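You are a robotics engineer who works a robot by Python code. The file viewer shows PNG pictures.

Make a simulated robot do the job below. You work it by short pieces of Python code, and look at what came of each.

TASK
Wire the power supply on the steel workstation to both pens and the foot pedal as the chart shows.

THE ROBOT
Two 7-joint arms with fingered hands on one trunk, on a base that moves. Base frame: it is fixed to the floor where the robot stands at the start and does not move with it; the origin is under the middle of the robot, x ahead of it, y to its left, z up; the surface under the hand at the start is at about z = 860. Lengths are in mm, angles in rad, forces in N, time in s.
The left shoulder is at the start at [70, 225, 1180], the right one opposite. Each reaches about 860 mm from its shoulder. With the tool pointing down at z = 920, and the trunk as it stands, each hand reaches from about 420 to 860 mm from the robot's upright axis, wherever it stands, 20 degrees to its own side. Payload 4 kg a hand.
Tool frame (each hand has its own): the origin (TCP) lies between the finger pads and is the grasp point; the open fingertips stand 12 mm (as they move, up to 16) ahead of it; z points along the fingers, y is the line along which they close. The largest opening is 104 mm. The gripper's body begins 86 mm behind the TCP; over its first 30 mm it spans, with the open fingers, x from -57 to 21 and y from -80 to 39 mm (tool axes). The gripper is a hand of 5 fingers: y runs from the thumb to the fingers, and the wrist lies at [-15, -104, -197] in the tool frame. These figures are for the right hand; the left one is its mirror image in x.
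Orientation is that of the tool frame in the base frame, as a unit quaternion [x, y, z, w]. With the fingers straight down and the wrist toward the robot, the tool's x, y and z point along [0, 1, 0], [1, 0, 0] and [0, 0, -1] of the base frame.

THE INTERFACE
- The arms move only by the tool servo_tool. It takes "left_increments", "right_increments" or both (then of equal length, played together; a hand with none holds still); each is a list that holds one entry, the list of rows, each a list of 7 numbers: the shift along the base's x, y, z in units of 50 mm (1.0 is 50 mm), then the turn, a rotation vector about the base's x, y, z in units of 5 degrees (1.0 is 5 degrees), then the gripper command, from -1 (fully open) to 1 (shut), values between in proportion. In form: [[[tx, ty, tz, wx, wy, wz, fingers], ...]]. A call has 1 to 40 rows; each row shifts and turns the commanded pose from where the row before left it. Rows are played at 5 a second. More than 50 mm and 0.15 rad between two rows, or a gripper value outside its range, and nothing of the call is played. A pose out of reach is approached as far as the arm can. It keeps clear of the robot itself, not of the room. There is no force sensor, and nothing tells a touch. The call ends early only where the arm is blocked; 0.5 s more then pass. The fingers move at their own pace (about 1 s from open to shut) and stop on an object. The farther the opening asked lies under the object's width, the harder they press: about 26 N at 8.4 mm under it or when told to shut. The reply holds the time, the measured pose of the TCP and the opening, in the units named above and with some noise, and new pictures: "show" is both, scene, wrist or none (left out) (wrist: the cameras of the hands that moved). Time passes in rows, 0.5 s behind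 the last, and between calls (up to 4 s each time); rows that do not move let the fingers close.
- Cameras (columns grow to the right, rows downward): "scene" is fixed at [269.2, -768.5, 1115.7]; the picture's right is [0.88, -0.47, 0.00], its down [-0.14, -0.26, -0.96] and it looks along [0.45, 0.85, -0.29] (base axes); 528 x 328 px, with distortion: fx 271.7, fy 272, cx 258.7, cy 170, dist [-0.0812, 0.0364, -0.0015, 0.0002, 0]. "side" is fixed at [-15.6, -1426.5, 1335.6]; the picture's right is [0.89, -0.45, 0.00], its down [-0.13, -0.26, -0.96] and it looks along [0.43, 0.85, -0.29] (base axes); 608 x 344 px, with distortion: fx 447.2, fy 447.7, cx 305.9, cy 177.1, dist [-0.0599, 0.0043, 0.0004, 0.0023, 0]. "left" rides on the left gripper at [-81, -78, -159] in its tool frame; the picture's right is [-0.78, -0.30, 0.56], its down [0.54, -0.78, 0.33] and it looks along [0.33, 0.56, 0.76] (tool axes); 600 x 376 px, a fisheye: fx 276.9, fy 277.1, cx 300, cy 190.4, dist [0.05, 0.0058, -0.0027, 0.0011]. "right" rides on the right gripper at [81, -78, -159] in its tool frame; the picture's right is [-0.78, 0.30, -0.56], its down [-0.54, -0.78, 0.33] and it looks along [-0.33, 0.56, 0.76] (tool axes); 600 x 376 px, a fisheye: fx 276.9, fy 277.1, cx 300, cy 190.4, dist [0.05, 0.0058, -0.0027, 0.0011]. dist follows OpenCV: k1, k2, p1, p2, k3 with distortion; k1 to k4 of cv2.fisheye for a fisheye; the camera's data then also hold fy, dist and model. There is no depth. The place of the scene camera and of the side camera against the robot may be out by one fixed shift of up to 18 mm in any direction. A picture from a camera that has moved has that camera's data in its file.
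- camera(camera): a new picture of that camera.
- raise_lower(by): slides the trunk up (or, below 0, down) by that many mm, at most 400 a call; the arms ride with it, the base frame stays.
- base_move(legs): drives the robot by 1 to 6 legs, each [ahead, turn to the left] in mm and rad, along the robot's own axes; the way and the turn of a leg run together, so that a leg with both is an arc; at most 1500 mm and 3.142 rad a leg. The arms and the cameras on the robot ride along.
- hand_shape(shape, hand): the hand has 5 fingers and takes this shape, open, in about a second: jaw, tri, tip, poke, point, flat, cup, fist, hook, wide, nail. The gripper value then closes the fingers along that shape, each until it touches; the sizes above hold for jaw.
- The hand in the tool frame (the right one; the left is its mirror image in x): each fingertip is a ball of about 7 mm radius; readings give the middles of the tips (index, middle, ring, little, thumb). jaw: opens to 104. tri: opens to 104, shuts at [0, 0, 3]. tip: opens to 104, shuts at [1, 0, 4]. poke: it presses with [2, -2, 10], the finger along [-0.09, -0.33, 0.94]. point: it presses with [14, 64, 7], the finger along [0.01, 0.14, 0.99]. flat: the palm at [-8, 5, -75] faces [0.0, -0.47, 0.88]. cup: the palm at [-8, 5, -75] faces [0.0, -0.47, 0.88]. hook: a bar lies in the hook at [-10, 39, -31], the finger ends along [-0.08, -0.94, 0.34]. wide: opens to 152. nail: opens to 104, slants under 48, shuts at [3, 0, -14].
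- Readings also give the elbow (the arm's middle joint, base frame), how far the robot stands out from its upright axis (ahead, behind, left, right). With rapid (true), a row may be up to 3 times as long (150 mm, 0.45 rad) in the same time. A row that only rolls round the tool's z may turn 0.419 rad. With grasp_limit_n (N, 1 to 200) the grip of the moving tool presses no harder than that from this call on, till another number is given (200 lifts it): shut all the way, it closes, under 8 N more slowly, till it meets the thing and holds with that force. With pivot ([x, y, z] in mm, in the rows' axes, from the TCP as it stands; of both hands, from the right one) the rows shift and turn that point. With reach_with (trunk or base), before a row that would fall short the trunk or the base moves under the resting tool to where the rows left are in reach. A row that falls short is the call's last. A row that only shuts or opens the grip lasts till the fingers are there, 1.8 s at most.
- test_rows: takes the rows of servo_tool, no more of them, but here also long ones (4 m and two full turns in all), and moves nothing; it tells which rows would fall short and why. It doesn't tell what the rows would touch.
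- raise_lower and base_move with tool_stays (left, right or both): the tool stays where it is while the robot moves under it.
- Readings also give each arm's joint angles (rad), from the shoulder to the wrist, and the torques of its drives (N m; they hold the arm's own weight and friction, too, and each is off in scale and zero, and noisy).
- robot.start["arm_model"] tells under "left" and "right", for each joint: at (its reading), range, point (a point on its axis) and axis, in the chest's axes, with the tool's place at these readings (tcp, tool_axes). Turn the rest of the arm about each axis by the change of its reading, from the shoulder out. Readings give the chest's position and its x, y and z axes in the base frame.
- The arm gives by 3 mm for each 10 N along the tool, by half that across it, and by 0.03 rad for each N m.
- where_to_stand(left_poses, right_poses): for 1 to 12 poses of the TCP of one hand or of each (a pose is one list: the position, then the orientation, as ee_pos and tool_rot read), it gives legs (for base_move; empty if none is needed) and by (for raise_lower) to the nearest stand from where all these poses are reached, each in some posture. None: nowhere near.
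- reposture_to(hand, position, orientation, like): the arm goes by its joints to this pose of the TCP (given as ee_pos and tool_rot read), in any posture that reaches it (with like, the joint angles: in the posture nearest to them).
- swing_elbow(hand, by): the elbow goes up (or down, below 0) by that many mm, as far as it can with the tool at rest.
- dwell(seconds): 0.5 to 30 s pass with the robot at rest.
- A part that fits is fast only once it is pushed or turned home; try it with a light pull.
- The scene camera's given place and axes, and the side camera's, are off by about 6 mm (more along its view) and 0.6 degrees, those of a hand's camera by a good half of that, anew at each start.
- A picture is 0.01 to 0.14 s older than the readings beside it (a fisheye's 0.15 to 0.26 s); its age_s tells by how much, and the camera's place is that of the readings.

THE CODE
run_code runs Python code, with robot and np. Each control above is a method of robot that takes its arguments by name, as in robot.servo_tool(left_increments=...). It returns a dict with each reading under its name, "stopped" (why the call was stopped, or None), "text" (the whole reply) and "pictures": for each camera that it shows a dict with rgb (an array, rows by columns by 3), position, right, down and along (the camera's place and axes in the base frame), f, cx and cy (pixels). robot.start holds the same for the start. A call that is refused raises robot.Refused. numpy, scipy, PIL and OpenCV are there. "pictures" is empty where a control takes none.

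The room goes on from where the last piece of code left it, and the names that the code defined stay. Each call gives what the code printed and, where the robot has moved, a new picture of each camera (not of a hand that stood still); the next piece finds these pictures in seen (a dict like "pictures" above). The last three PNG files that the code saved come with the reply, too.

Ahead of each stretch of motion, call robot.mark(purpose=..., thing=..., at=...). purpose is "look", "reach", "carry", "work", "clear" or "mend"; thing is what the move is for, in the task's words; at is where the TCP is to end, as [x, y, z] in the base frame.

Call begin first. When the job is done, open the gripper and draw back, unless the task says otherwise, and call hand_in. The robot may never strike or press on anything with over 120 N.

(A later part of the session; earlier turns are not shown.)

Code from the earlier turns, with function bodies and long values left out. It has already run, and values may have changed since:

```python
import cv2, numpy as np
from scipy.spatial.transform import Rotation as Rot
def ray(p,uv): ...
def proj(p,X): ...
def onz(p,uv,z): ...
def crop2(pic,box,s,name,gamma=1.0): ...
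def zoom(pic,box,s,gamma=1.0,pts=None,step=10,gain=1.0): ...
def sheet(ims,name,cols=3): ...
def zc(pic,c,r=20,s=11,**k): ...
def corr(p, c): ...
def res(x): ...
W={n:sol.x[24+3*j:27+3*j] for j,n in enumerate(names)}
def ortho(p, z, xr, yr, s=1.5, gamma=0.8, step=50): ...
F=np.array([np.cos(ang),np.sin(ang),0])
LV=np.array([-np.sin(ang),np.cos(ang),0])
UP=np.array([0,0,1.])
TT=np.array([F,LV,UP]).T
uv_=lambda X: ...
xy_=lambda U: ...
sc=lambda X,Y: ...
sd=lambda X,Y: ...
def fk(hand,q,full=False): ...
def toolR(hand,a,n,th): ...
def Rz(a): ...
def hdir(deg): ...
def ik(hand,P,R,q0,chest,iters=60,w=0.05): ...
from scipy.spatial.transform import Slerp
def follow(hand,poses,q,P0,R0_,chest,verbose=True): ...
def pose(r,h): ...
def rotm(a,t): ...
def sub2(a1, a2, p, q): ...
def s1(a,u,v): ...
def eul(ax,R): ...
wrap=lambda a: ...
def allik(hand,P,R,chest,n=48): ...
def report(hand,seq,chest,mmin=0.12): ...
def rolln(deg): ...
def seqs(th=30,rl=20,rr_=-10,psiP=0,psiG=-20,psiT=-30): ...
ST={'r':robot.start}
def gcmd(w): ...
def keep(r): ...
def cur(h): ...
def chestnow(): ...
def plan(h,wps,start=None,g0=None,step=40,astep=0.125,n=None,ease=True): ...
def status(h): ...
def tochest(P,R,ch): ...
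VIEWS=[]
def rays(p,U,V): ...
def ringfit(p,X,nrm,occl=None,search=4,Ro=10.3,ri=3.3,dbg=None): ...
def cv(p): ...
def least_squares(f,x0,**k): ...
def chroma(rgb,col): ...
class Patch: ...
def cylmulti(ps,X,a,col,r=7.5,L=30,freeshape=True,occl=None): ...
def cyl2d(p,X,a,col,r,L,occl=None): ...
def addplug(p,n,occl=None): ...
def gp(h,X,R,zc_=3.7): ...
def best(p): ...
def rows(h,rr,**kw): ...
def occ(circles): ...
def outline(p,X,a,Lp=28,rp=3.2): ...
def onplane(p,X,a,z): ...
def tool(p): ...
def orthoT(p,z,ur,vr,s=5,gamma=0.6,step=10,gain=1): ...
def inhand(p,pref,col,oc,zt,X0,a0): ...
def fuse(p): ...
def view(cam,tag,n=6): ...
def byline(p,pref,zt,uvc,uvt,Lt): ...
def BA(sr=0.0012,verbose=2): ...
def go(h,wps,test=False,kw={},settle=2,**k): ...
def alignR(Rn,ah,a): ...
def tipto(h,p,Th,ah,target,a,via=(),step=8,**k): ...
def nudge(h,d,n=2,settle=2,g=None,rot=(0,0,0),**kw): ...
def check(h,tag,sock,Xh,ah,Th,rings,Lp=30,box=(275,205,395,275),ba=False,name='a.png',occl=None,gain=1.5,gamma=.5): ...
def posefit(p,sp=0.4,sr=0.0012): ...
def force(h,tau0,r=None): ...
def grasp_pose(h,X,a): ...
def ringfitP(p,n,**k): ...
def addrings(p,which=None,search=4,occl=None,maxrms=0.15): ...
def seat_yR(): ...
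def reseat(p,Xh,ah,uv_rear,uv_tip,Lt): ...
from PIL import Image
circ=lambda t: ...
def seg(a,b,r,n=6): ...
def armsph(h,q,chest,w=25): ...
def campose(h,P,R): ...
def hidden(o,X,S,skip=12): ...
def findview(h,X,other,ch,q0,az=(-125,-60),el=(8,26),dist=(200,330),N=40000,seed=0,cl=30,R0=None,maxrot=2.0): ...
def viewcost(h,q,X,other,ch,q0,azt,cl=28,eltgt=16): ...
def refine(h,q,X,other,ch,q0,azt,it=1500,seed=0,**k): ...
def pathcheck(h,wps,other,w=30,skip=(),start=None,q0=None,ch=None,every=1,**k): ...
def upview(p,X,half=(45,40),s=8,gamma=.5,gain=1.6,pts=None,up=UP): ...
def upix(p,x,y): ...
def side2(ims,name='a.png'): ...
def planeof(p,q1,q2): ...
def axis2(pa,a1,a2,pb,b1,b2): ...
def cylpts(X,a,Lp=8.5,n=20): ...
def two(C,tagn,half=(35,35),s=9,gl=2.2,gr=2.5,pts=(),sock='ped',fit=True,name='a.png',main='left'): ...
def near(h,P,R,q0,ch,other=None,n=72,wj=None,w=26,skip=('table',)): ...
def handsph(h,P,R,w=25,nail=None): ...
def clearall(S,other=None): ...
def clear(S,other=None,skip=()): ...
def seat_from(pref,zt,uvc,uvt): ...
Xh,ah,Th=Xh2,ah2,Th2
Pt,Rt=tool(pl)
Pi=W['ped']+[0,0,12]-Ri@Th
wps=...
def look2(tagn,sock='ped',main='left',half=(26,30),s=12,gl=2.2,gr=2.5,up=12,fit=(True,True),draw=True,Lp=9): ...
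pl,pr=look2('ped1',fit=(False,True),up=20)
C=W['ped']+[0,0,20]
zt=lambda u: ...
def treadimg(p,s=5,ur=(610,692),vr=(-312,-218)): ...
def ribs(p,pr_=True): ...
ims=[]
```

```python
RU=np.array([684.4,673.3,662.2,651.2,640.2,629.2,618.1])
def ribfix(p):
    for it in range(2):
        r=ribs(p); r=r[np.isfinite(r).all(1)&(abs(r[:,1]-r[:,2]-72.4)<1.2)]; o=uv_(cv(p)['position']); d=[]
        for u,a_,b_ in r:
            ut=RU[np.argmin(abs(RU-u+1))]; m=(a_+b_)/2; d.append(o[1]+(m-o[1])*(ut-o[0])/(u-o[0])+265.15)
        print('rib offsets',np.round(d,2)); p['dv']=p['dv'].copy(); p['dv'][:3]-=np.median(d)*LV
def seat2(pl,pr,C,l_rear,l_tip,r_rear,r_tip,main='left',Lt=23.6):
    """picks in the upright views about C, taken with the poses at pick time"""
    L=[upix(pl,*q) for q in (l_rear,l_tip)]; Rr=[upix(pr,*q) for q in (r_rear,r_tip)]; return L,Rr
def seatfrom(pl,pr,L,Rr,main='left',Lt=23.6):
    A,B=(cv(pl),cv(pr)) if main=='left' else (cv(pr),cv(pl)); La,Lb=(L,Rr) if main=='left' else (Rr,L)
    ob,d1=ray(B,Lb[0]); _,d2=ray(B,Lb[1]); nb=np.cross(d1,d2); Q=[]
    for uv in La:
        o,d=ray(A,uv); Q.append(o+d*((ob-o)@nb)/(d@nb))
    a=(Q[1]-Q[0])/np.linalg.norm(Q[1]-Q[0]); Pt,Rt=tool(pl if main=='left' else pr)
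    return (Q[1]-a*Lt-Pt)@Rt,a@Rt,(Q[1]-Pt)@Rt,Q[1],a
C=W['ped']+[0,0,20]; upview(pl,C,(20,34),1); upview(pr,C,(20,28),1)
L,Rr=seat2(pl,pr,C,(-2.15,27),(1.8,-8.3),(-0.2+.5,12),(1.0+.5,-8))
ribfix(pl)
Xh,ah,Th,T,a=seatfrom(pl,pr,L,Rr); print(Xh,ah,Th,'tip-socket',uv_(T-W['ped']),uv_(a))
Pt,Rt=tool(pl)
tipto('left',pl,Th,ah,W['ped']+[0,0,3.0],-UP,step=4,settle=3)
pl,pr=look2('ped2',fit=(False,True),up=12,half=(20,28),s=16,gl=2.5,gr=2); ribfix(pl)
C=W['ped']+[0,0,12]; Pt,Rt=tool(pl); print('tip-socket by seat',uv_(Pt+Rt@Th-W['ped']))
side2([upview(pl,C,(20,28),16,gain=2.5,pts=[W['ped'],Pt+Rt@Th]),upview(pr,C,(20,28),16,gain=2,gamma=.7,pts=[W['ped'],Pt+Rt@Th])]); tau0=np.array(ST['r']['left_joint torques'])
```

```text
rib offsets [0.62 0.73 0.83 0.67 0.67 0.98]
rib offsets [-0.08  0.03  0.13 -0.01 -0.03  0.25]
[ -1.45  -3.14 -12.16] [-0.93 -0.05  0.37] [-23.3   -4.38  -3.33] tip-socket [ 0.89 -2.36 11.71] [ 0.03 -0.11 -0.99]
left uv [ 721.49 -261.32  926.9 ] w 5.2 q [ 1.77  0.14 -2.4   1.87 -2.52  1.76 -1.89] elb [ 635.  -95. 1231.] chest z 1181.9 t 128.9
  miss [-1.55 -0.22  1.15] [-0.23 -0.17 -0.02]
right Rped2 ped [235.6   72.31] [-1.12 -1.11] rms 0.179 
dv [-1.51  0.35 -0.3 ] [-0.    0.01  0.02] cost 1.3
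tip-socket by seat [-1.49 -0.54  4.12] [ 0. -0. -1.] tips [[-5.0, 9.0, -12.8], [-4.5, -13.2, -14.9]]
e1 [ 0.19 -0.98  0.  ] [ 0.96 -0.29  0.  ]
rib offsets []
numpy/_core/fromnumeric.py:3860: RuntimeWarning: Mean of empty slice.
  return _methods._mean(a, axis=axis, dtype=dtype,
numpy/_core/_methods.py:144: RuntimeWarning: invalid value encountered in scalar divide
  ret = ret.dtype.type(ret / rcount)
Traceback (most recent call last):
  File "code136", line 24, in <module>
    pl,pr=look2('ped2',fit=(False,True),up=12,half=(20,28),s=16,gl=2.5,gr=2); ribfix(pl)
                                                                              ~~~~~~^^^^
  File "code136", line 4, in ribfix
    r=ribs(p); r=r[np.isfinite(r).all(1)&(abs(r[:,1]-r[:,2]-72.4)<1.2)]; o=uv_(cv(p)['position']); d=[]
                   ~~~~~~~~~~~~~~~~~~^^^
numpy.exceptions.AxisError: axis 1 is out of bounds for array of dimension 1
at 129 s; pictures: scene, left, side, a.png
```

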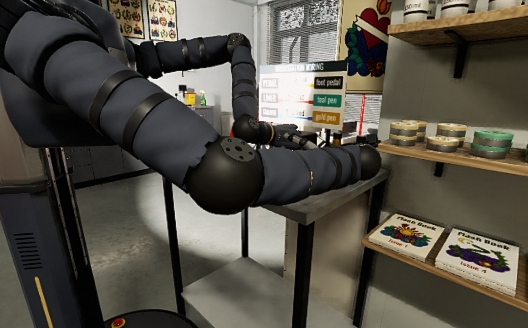

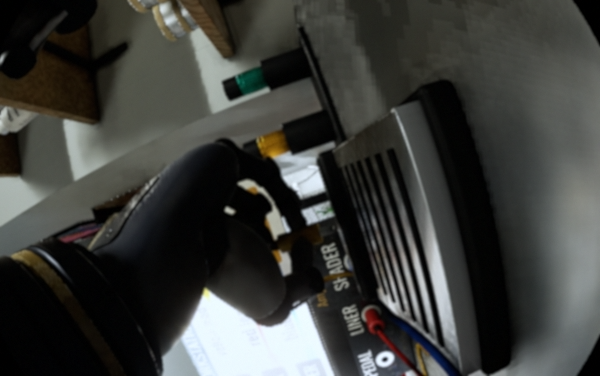

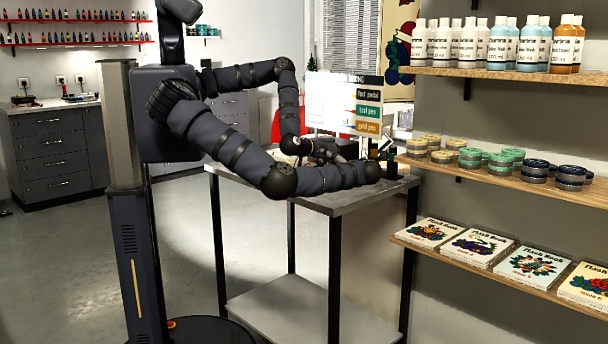

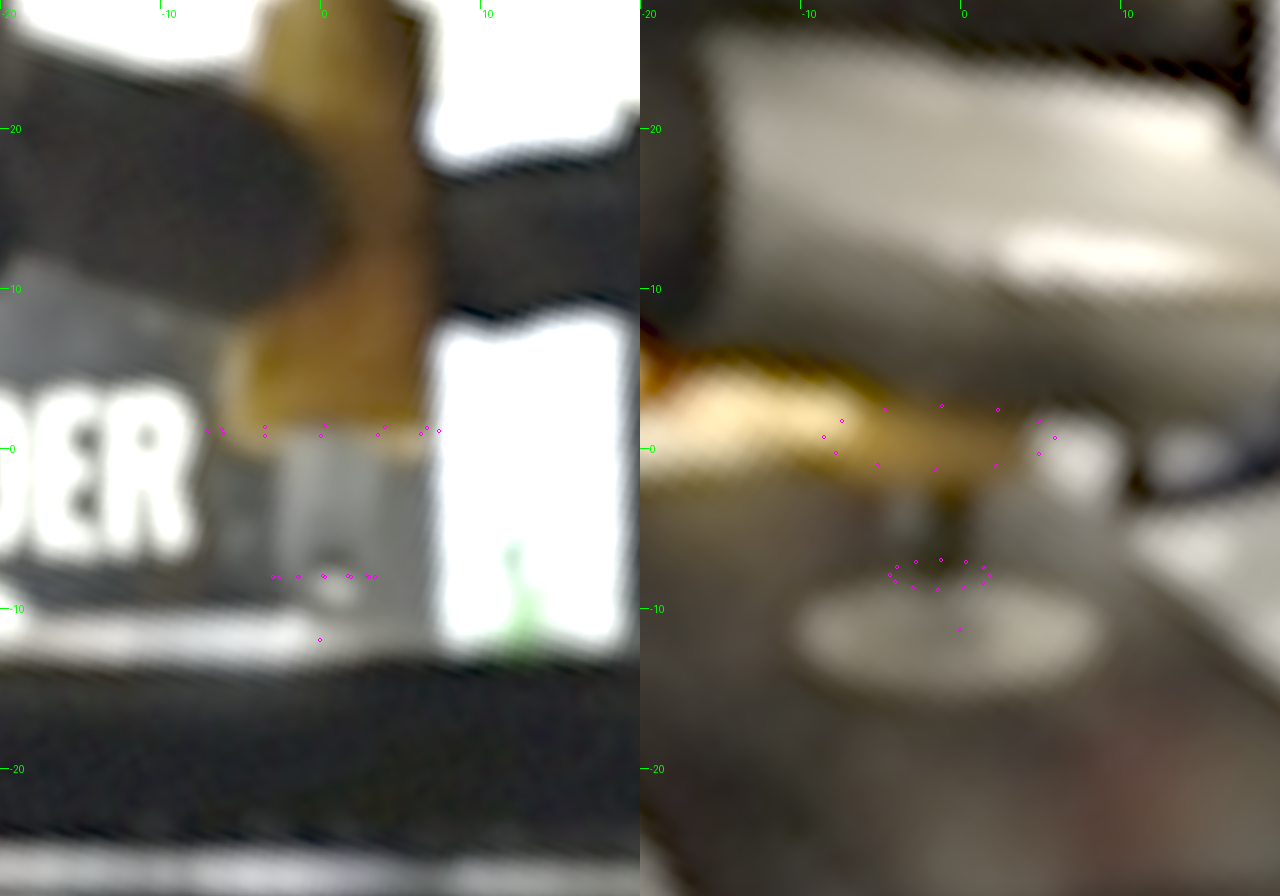

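```python
pl['dv']=np.zeros(6); r=ribs(pl); print(r, uv_(cv(pl)['position']))
a_=treadimg(pl,s=8)[0]; Image.fromarray((255*np.clip(a_/255,0,1)**.5).astype(np.uint8)).save('a.png')
tau0=np.array(ST['r']['left_joint torques'])
```

```text
[[ 678.6  -225.9  -300.78]
 [ 666.6  -226.27 -300.9 ]
 [ 655.   -226.03 -301.1 ]
 [ 643.4  -226.39 -301.04]
 [ 631.6  -226.39 -301.12]
 [ 619.8  -226.14 -301.07]] [ 534.53 -300.06  907.22]
at 129 s; pictures: a.png
```

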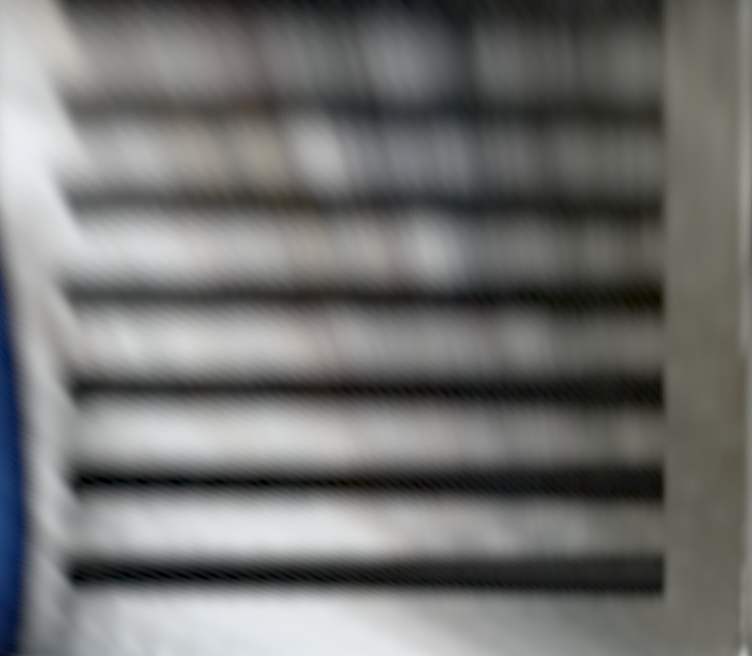

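```python
def ribfix(p):
    p['dv']=np.zeros(6); r=ribs(p); r=r[np.isfinite(r[:,2])]; d=np.median(r[:,2])+301.2; print('rib offset',round(d,2),r[:,2].round(1)); p['dv'][:3]-=d*LV
def pedlook(tagn,up=10):
    pl=view('left','L'+tagn,16); pr=view('right','R'+tagn,16); ribfix(pl); pr['dv']=DVR.copy()
    C=W['ped']+[0,0,up]; Pt,Rt=tool(pl); print('tip-socket by seat',uv_(Pt+Rt@Th-W['ped']),uv_(Rt@ah),'tips',pl['tips'][[0,4]].tolist(),'F',force('left',tau0))
    side2([upview(pl,C,(18,26),18,gain=2.2,pts=[W['ped'],Pt+Rt@Th]),upview(pr,C,(18,26),18,gain=2,gamma=.7,pts=[W['ped'],Pt+Rt@Th])]); return pl,pr
DVR=pr['dv'].copy()
P,_=cur('left'); robot.mark(purpose='work',thing='yellow cord plug into the foot pedal',at=[float(x) for x in P+np.array([0,0,-13])])
nudge('left',[1.4,0.8,-2.3],n=2,settle=2)
pl,pr=pedlook('ped3')
```

```text
left uv [ 724.08 -260.02  924.3 ] w 5.2 q [ 1.77  0.14 -2.4   1.87 -2.53  1.75 -1.89] elb [ 635.  -95. 1233.] chest z 1181.9 t 130.2
rib offset 0.74 [-300.3 -300.5 -300.5 -300.5 -300.4]
tip-socket by seat [0.75 0.57 2.32] [ 0. -0. -1.] tips [[-5.0, 9.0, -12.8], [-2.4, -12.7, -15.0]] F [-0.05 -0.09  0.17]
at 130 s; pictures: scene, side, a.png
```

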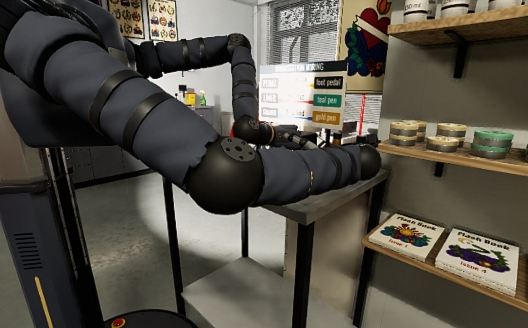

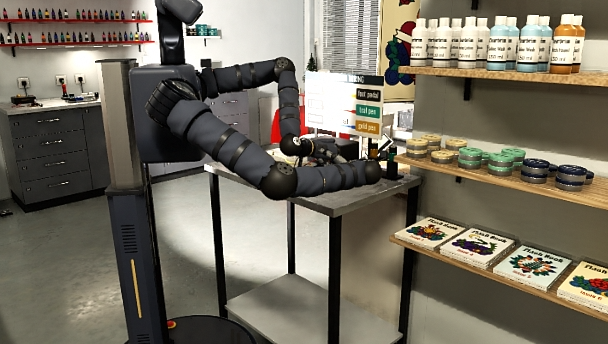

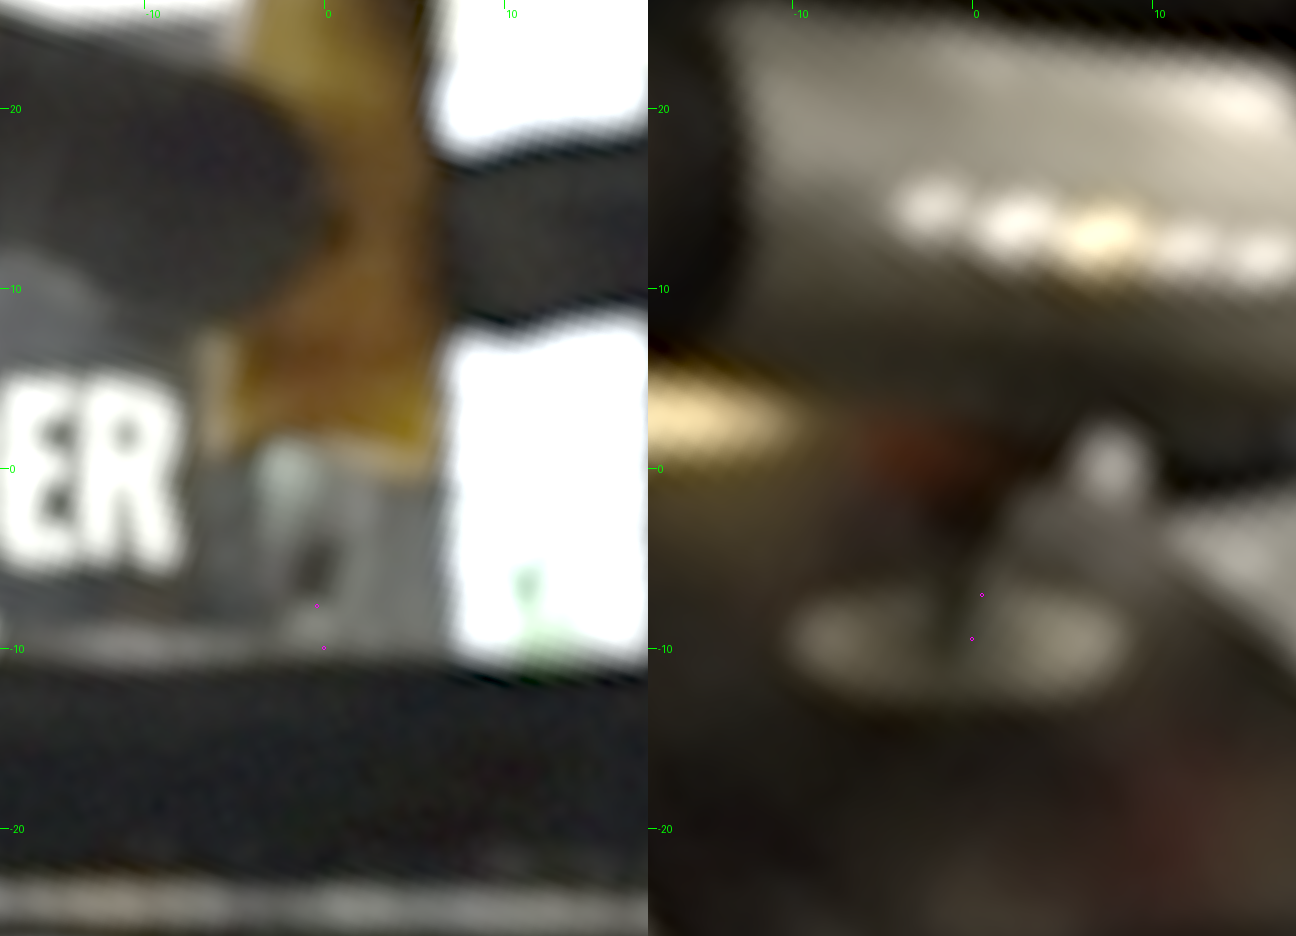

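```python
nudge('left',[-0.4,-0.5,-4],n=2,settle=2)
pl,pr=pedlook('ped4')
```

```text
left uv [ 724.76 -259.5   920.4 ] w 5.2 q [ 1.76  0.13 -2.4   1.86 -2.53  1.75 -1.89] elb [ 634.  -97. 1231.] chest z 1181.9 t 131.5
rib offset 0.94 [-300.1 -300.3 -300.4 -300.4 -300.2]
tip-socket by seat [ 1.24  0.05 -2.32] [ 0.   -0.01 -1.  ] tips [[-4.8, 9.5, -13.6], [-2.7, -13.3, -15.7]] F [ 0.48 -1.24 -1.77]
at 132 s; pictures: scene, left, side, a.png
```

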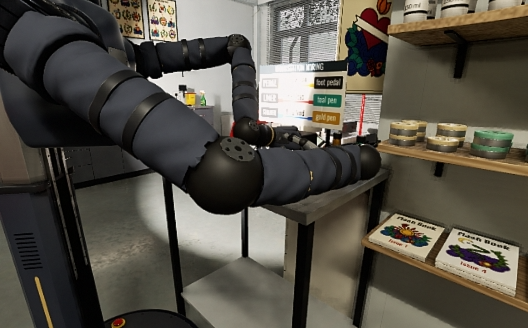

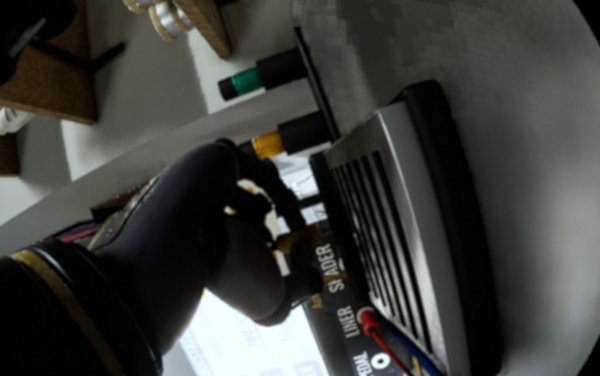

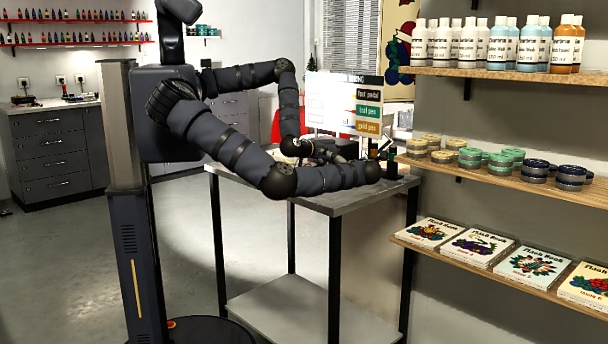

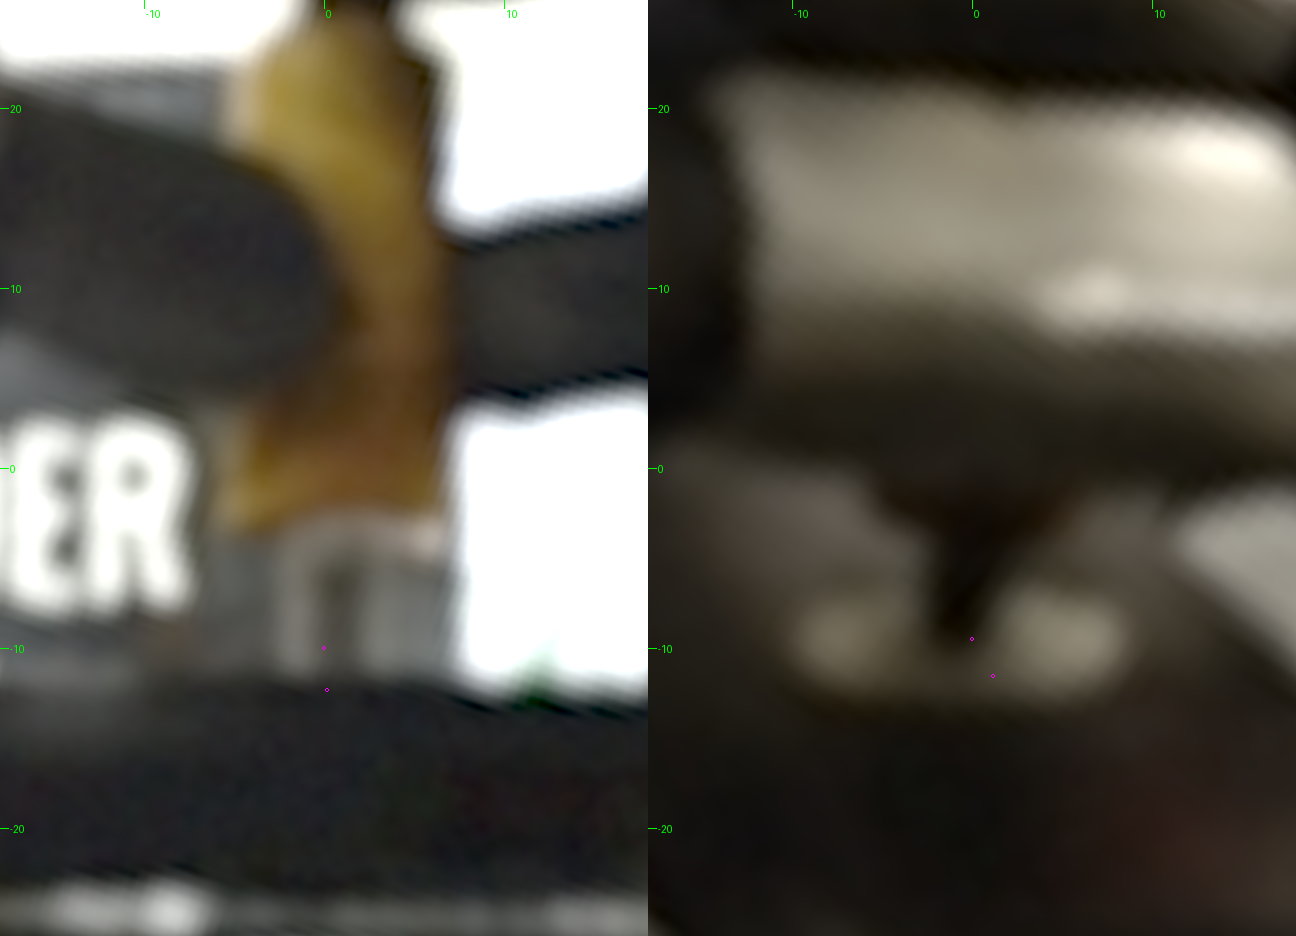

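```python
nudge('left',[-0.5,0,-8],n=3,settle=2)
pl,pr=pedlook('ped5')
```

```text
left uv [ 721.69 -260.34  915.1 ] w 5.2 q [ 1.75  0.13 -2.41  1.85 -2.54  1.75 -1.88] elb [ 632. -100. 1224.] chest z 1183.0 t 132.7
rib offset 0.53 [-300.4 -300.7 -300.7 -300.7]
tip-socket by seat [-1.51 -0.78 -6.81] [ 0.   -0.01 -1.  ] tips [[-4.8, 9.5, -13.6], [-1.0, -12.5, -16.2]] F [-0.37 -1.11 -9.54]
at 133 s; pictures: scene, left, side, a.png
```

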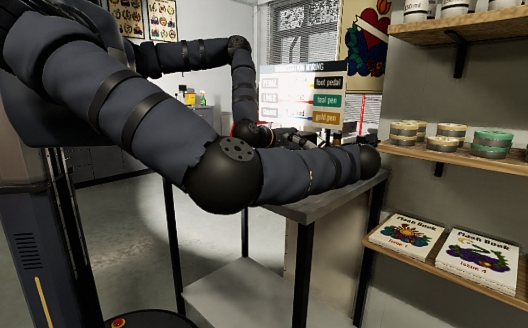

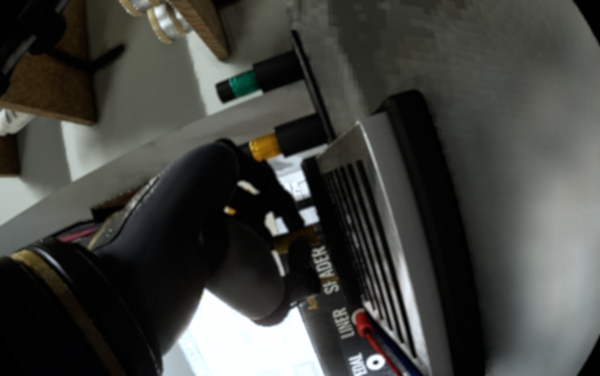

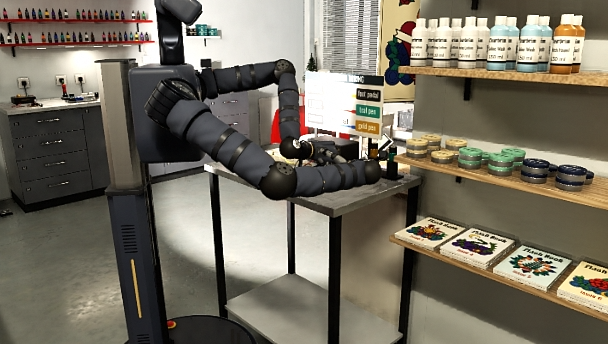

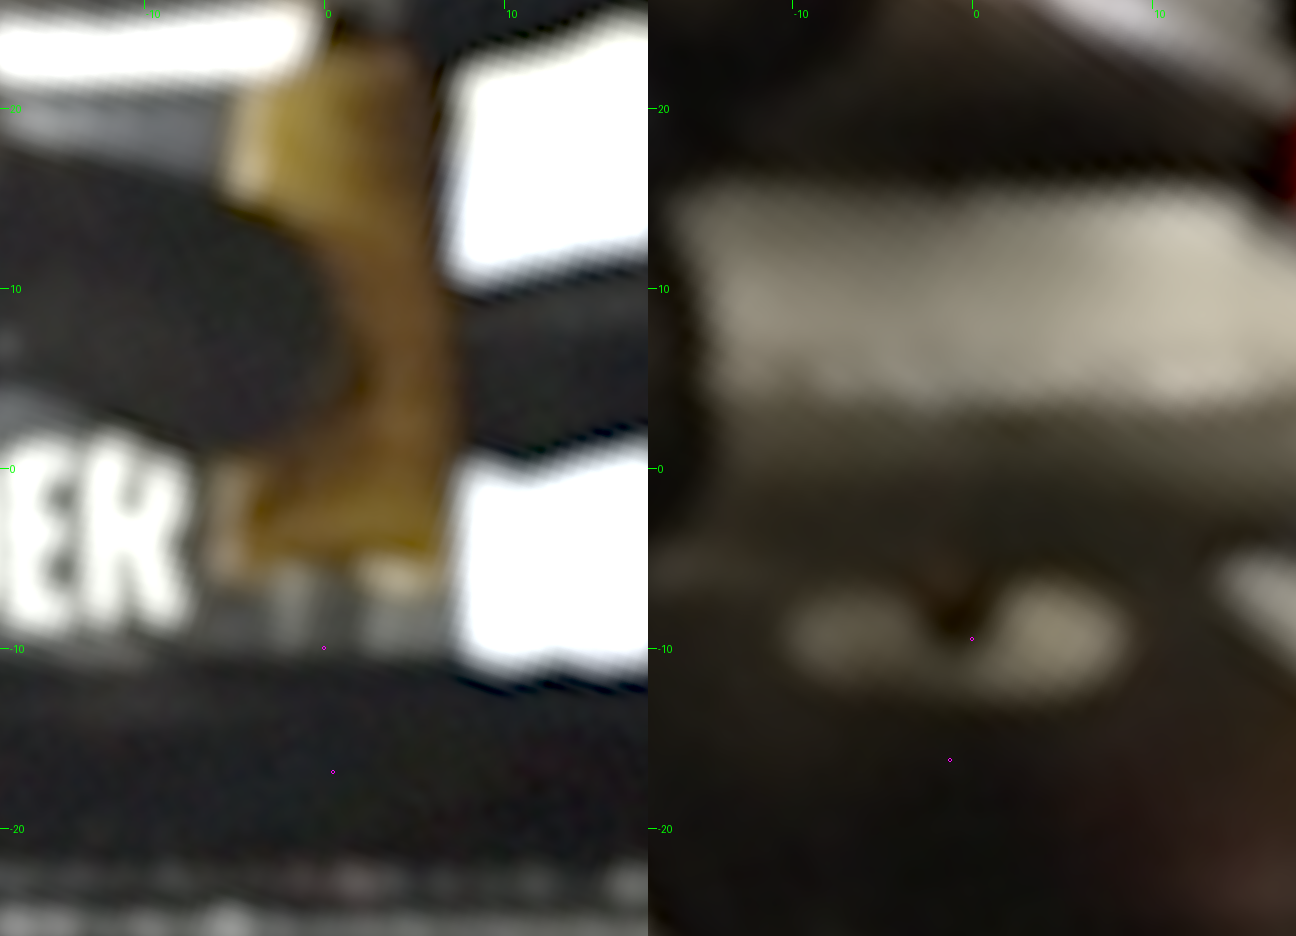

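```python
nudge('left',[1.3,0.5,-7],n=3,settle=2,grasp_limit_n=22)
pl,pr=pedlook('ped6')
```

```text
left uv [ 722.23 -259.25  911.5 ] w 5.3 q [ 1.74  0.12 -2.42  1.84 -2.55  1.75 -1.87] elb [ 633. -101. 1223.] chest z 1183.3 t 133.8
rib offset 1.03 [-300.2 -300.1]
tip-socket by seat [ -0.62  -0.18 -10.76] [ 0.01 -0.01 -1.  ] tips [[-4.8, 9.5, -13.6], [-1.0, -12.5, -16.2]] F [  3.25  -2.21 -13.29]
at 134 s; pictures: scene, left, side, a.png
```

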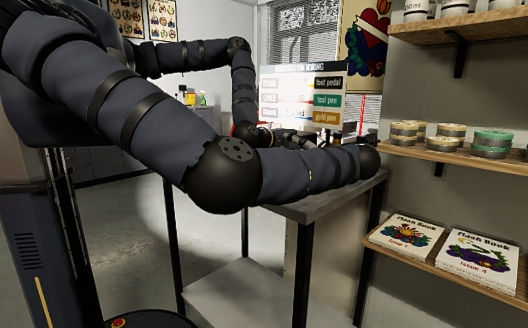

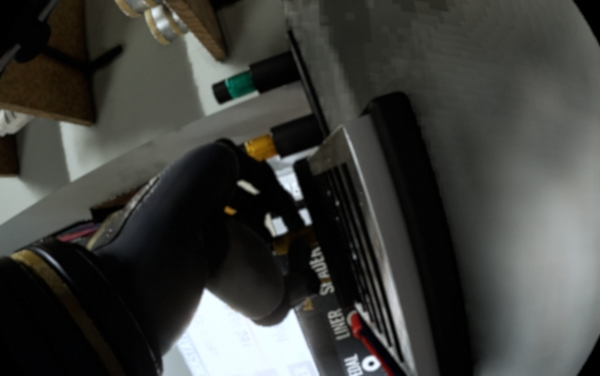

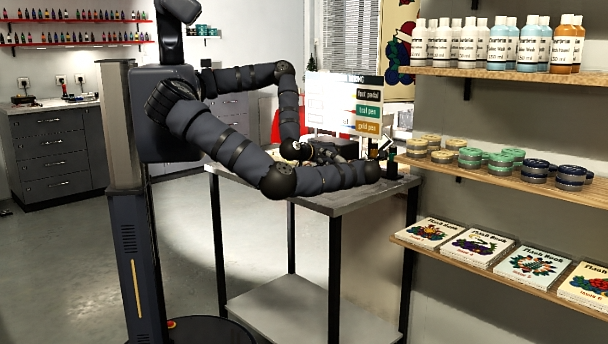

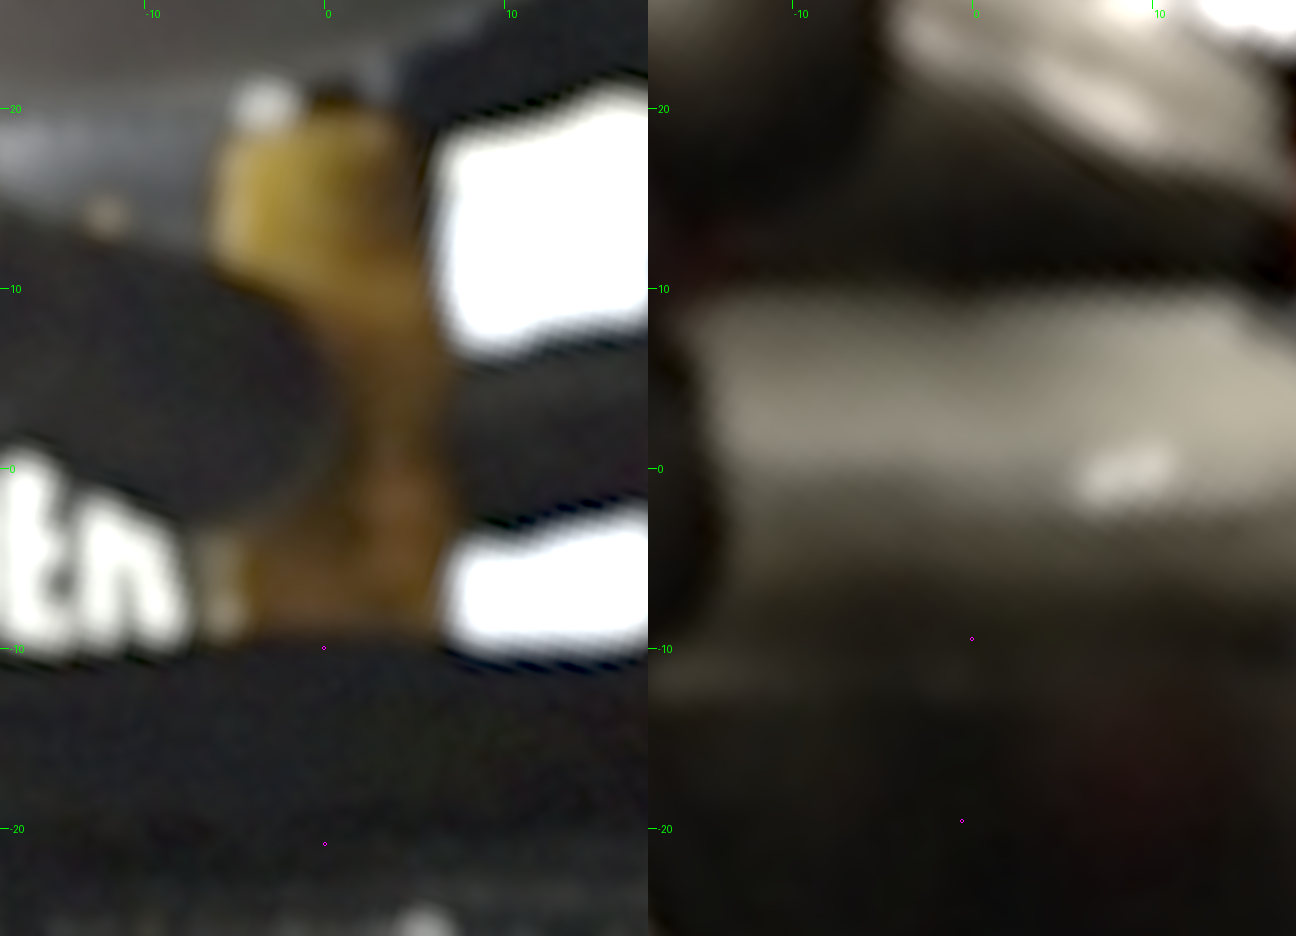

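```python
nudge('left',[-0.6,0.3,-3.5],n=2,settle=2)
pl,pr=pedlook('ped7')
```

```text
left uv [ 721.95 -259.48  909.9 ] w 5.6 q [ 1.73  0.12 -2.42  1.84 -2.55  1.75 -1.86] elb [ 633. -101. 1221.] chest z 1183.2 t 134.8
rib offset 0.71 [-300.5 -300.5]
tip-socket by seat [ -1.19   0.11 -12.88] [ 0.01 -0.01 -1.  ] tips [[-2.8, 9.8, -12.8], [0.2, -11.7, -15.4]] F [  1.24  -1.23 -16.29]
at 135 s; pictures: scene, side, a.png
```

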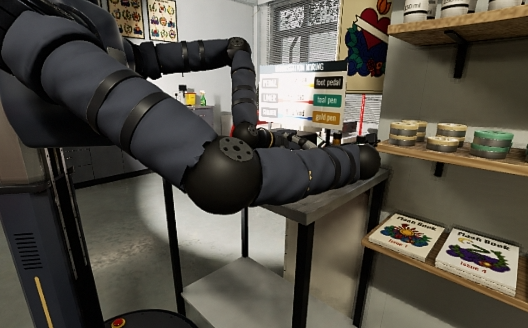

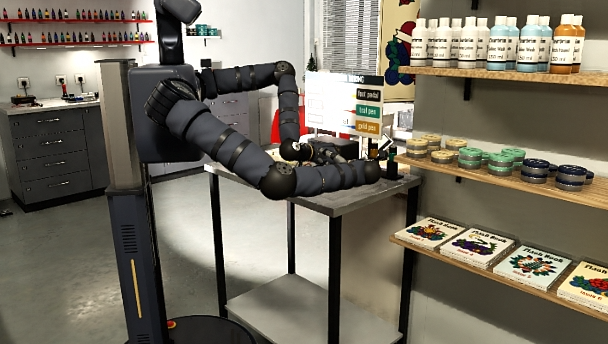

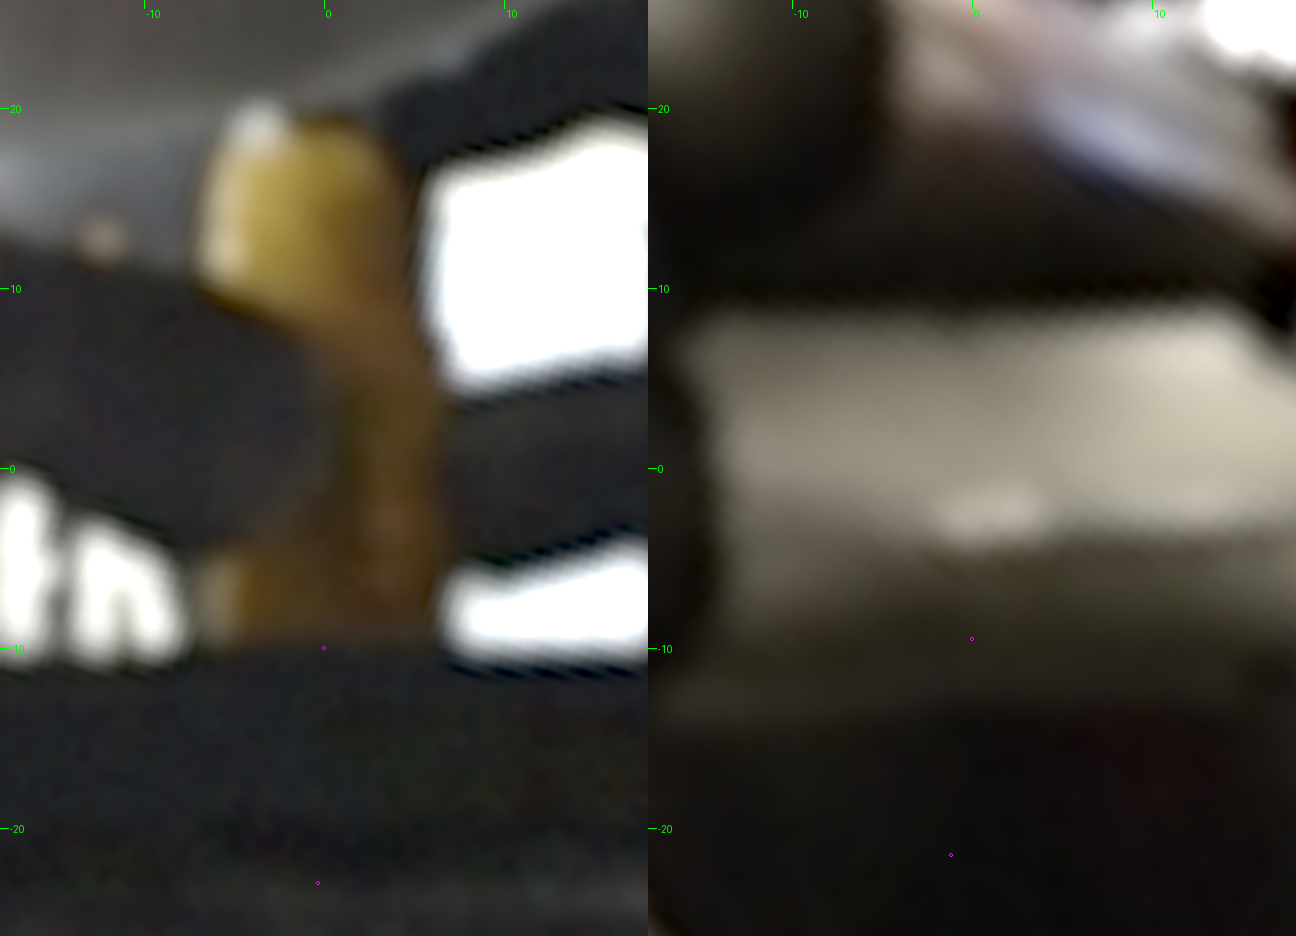

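```python
nudge('left',[0,0,12.5],n=3,settle=2)
pl,pr=pedlook('ped8')
```

```text
left uv [ 722.83 -260.69  910.  ] w 5.1 q [ 1.75  0.12 -2.42  1.85 -2.54  1.75 -1.88] elb [ 635. -102. 1226.] chest z 1182.4 t 135.8
rib offset 0.89 [-300.3 -300.3 -300.2]
tip-socket by seat [ -0.64   0.49 -11.4 ] [-0.  0. -1.] tips [[-3.7, 7.9, -12.7], [-1.6, -12.6, -15.7]] F [ 2.11 -0.49  4.59]
at 136 s; pictures: scene, side, a.png
```

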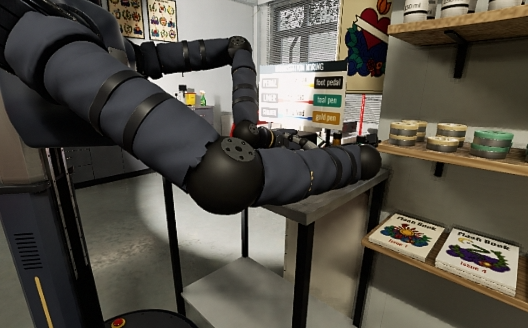

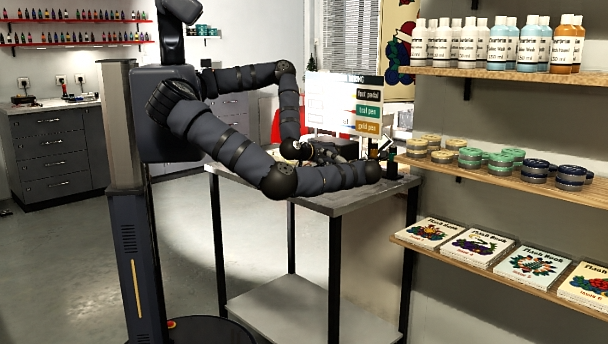

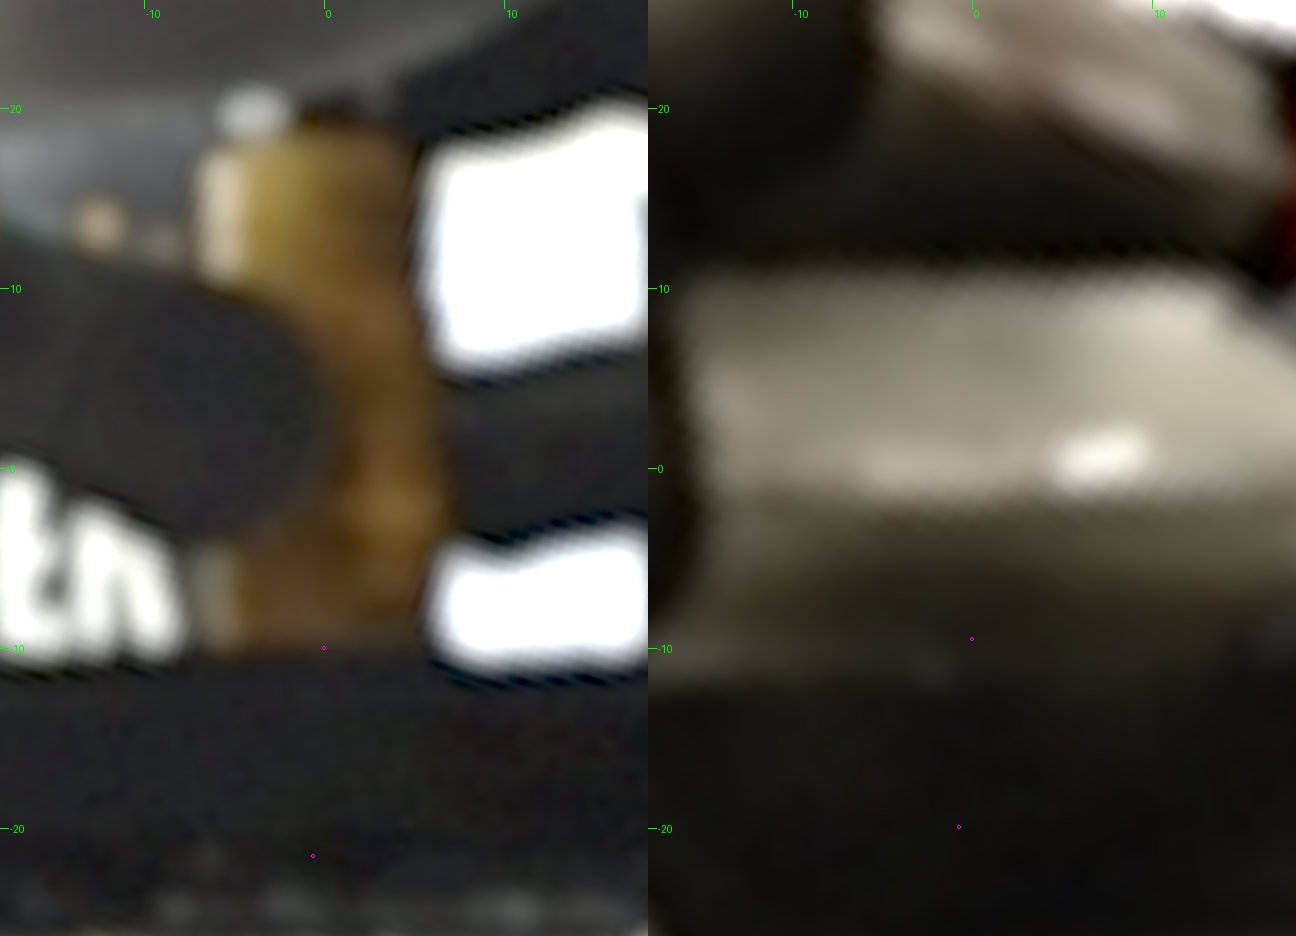

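```python
ch=chestnow(); print(uv_(ch[:3]),np.degrees(ch[3])-16.9)
def nailpose(h,X,a,t=26,n=-UP):
    R=toolR(h,a,n,t); s=1 if h=='right' else -1; return X-R@np.array([1.5*s,-1.5,-12.6]),R
def opts(h,P,R,ch,other=None,skip=('table',),n=48,mmin=.1):
    o=allik(h,P,R,ch,n); s=''
    for sg in (1,-1):
        oo=[x for x in o if np.sign(x[1][5])==sg and x[0]>mmin]
        oo=[(x,clear(armsph(h,x[1],ch,12),other,skip)) for x in oo]
        if oo:
            x,c=max(oo,key=lambda y:min(y[0][0],.45)+min(y[1][0],30)/60); s+=f' | {sg:+d} m{x[0]:.2f} {x[1].round(1)} {int(c[0])} {c[1]}'
    return s
XJ=xy_(np.array([759,131,866.6])); XB=xy_(np.array([584,127,866.6])); XR=xy_(np.array([523,137,866.6]))
for h in ('left','right'):
    for nm,X_ in (('yJ',XJ),('bR',XB),('rR',XR)):
        print(h[0],nm,opts(h,*nailpose(h,X_,hdir(90)),ch))
    for rl in (-20,0,20): print(h[0],'sP',rl,opts(h,*nailpose(h,W['sP']-F*15,F,26,rolln(rl)),ch))
    for pen in ('gold','teal'):
        for psi in (-60,-40,-20,0,20,40):
            print(h[0],pen,psi,opts(h,*nailpose(h,W[pen]+UP*15,-UP,26,hdir(psi)),ch,skip=('table',pen)))
```

```text
[ 164.59  -82.62 1182.4 ] -35.06136323797486
l yJ  | +1 m0.40 [ 1.6  0.   2.2  1.3  0.6  1.4 -0.2] 3 chart | -1 m0.30 [ 1.3 -0.1  1.7  1.3 -2.1 -1.7  2.7] 2 chart
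l bR  | +1 m0.32 [ 1.7  1.4 -2.2  2.  -1.3  1.7  1.3] 108 psu | -1 m0.32 [ 1.7  1.4 -2.2  2.   1.8 -1.7 -1.8] 108 psu
l rR  | +1 m0.28 [ 0.5  1.5 -1.1  2.2 -1.4  1.7  1.5] 159 psu | -1 m0.28 [ 0.5  1.5 -1.1  2.2  1.7 -1.7 -1.7] 159 psu
l sP -20  | +1 m0.15 [ 0.4 -0.2  0.1  1.6  1.7  1.9 -1.4] 5 psu | -1 m0.15 [ 0.4 -0.2  0.1  1.6 -1.4 -1.9  1.7] 5 psu
l sP 0  | +1 m0.28 [ 1.7  0.7 -2.2  1.8 -1.9  1.7  0.3] 5 psu | -1 m0.17 [ 1.8  0.6 -2.4  1.8  1.4 -1.6 -2.8] 5 psu
l sP 20  | +1 m0.43 [ 1.6  1.  -2.   1.9 -2.   1.6  0.3] 5 psu | -1 m0.21 [ 1.9  0.9 -2.4  1.9  1.2 -1.4 -2.8] 5 psu
l gold -60  | +1 m0.97 [ 1.   0.6 -0.7  1.1 -1.2  1.   0.7] 0 chart | -1 m0.50 [ 0.9  0.1  0.1  1.1  1.1 -1.5 -2.4] 0 chart
l gold -40  | +1 m0.51 [ 0.7  0.1  0.1  1.4 -2.2  1.2  1.1] 13 psu | -1 m0.51 [ 0.7  0.1  0.1  1.4  0.9 -1.2 -2.1] 13 psu
l gold -20  | +1 m0.38 [ 0.8  0.6 -0.7  1.6 -2.5  0.7  2.1] 37 teal | -1 m0.94 [ 0.8  0.6 -0.7  1.6  0.7 -0.7 -1. ] 37 teal
l gold 0  | -1 m0.47 [ 0.6  0.1 -0.2  1.6 -0.  -1.  -1.1] 21 teal
l gold 20  | +1 m0.26 [ 0.7 -0.1 -0.2  1.5  2.6  1.1  2.4] 12 teal | -1 m0.52 [ 0.7  0.1 -0.5  1.5 -0.4 -1.2 -0.5] 12 teal
l gold 40  | +1 m0.36 [ 1.7  0.2 -2.1  1.2 -2.5  1.4 -2.4] 16 teal | -1 m0.56 [ 1.6  0.2 -2.   1.2  0.5 -1.4  0.6] 16 teal
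l teal -60  | +1 m0.74 [ 1.1  0.3 -0.8  0.8 -1.2  1.   0.7] 0 chart | -1 m0.48 [ 1.   0.1 -0.   0.8  1.2 -1.3 -2.5] 0 chart
l teal -40  | +1 m0.46 [ 0.8  0.1 -0.1  1.2 -2.2  1.   1.1] 22 gold | -1 m0.46 [ 0.8  0.1 -0.1  1.2  0.9 -1.  -2. ] 22 gold
l teal -20  | +1 m0.30 [ 1.1  0.4 -1.   1.3 -2.6  0.6  2.4] 25 gold | -1 m0.49 [ 0.8  0.1 -0.3  1.3  0.5 -0.8 -1.4] 25 gold
l teal 0  | -1 m0.46 [ 0.8  0.1 -0.5  1.3 -0.1 -0.9 -0.8] 29 gold
l teal 20  | +1 m0.32 [ 1.7  0.1 -2.2  1.1 -2.5  1.  -2.5] 25 shelf | -1 m0.47 [ 1.7  0.1 -2.1  1.1  0.5 -1.1  0.6] 25 shelf
l teal 40  | +1 m0.29 [ 1.5 -0.1 -2.   0.7 -2.6  1.3 -2.7] 13 shelf | -1 m0.32 [ 1.4 -0.1 -1.6  0.7  0.3 -1.3  0.4] 13 shelf
r yJ 
r bR 
r rR 
r sP -20 
r sP 0 
r sP 20 
r gold -60  | +1 m0.11 [ 1.5 -0.3 -1.9  0.8 -2.7  0.8 -2.9] 20 chart | -1 m0.13 [ 1.3 -0.3 -1.5  0.8  0.2 -0.9  0.1] 20 chart
r gold -40  | +1 m0.12 [ 1.6 -0.1 -2.   1.  -2.7  0.4 -2.8] 32 chart | -1 m0.31 [ 1.4 -0.1 -1.5  1.   0.4 -0.5 -0.2] 32 chart
r gold -20  | +1 m0.38 [ 1.4 -0.  -1.6  0.9 -1.6  0.2  1.7] 32 chart | -1 m0.38 [ 1.4 -0.  -1.6  0.9  1.6 -0.2 -1.4] 32 chart
r gold 0  | +1 m0.28 [ 1.4 -0.1 -1.5  0.5 -0.5  0.7  0.5] 32 shelf | -1 m0.28 [ 1.4 -0.1 -1.4  0.5  2.4 -0.7 -2.6] 32 shelf
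r gold 20 
r gold 40 
r teal -60  | +1 m0.21 [ 1.6 -0.2 -2.1  0.8 -2.6  0.6 -2.8] 23 gold | -1 m0.26 [ 1.4 -0.1 -1.6  0.8  0.3 -0.7  0.1] 23 gold
r teal -40  | +1 m0.33 [ 1.4  0.  -1.5  0.9 -2.5  0.4  2.7] 19 gold | -1 m0.42 [ 1.4  0.  -1.6  0.9  0.6 -0.4 -0.3] 19 gold
r teal -20  | +1 m0.44 [ 1.4  0.  -1.6  0.7 -0.9  0.3  1. ] 16 gold | -1 m0.44 [ 1.4  0.  -1.6  0.7  2.2 -0.3 -2.1] 16 gold
r teal 0 
r teal 20 
r teal 40
at 136 s; pictures: none, as the robot has not moved
```

```python
Pt,Rt=cur('left'); SR=armsph('right',np.array(ST['r']['right_joint angles']),ch,30)
Ra=toolR('left',hdir(255),-UP,0); Rb=toolR('left',hdir(330),-UP,10); Rc=toolR('left',hdir(45),-UP,22)
U=lambda *a:xy_(np.array(a,float))
wps=[(Pt+U(0,0,-1.5),Rt,gcmd(28),1),(Pt+U(-22,-11,8),Rt,gcmd(28),14),(Pt+U(-42,0,55),Slerp([0,1],Rot.from_matrix([Rt,Ra]))(0.15).as_matrix(),gcmd(26),30),
     (U(655,-150,1010),Ra,gcmd(26),45),(U(600,-20,990),Rb,gcmd(26),45),(U(545,85,950),Rc,gcmd(26),45)]
print(pathcheck('left',wps,SR,w=28,astep=.145)); go('left',wps,test=True,astep=.145,settle=2)
```

```text
[(0, 1, 'pblock', 0.17), (1, 0, 'pblock', 0.17), (2, 7, 'pblock', 0.19), (3, 14, 'arm', 0.18), (4, 33, 'arm', 0.19), (5, 56, 'arm', 0.21), (6, 57, 'arm', 0.24), (7, 66, 'arm', 0.26), (8, 82, 'arm', 0.29), (9, 93, 'pblock', 0.27), (10, 101, 'pblock', 0.22), (11, 110, 'pblock', 0.17), (12, 118, 'psu', 0.13), (13, 120, 'psu', 0.09), (14, 122, 'psu', 0.05), (15, 125, 'psu', 0.02), (16, 'no ik'), (17, 'no ik'), (18, 'no ik'), (19, 'no ik'), (20, 'no ik'), (21, 'no ik'), (22, 'no ik'), (23, 'no ik'), (24, 'no ik'), (25, 'no ik'), (26, 'no ik'), (27, 'no ik'), (28, 'no ik'), (29, 'no ik'), (30, 99, 'table', 0.0), (31, 95, 'table', 0.01), (32, 94, 'table', 0.01)]
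[ 2.06  1.17 -2.36  2.5  -1.3   1.83  1.22]
35 left hand would fall short: row 18, 19, 20, 21, 23 (row 18: joint 4 at its end (1 is at the shoulder); short by 12.0 mm and 0.087 rad; another posture of the arm reaches the last pose; with reach_with the robot looks for a place from which the rows are in reach)
left fingertips at the last pose, as now bent (base frame): [[490.0, 244.0, 968.0], [485.0, 214.0, 1006.0], [479.0, 197.0, 1005.0], [473.0, 185.0, 1005.0], [506.0, 232.0, 970.0]]
at 136 s; pictures: scene, side
```

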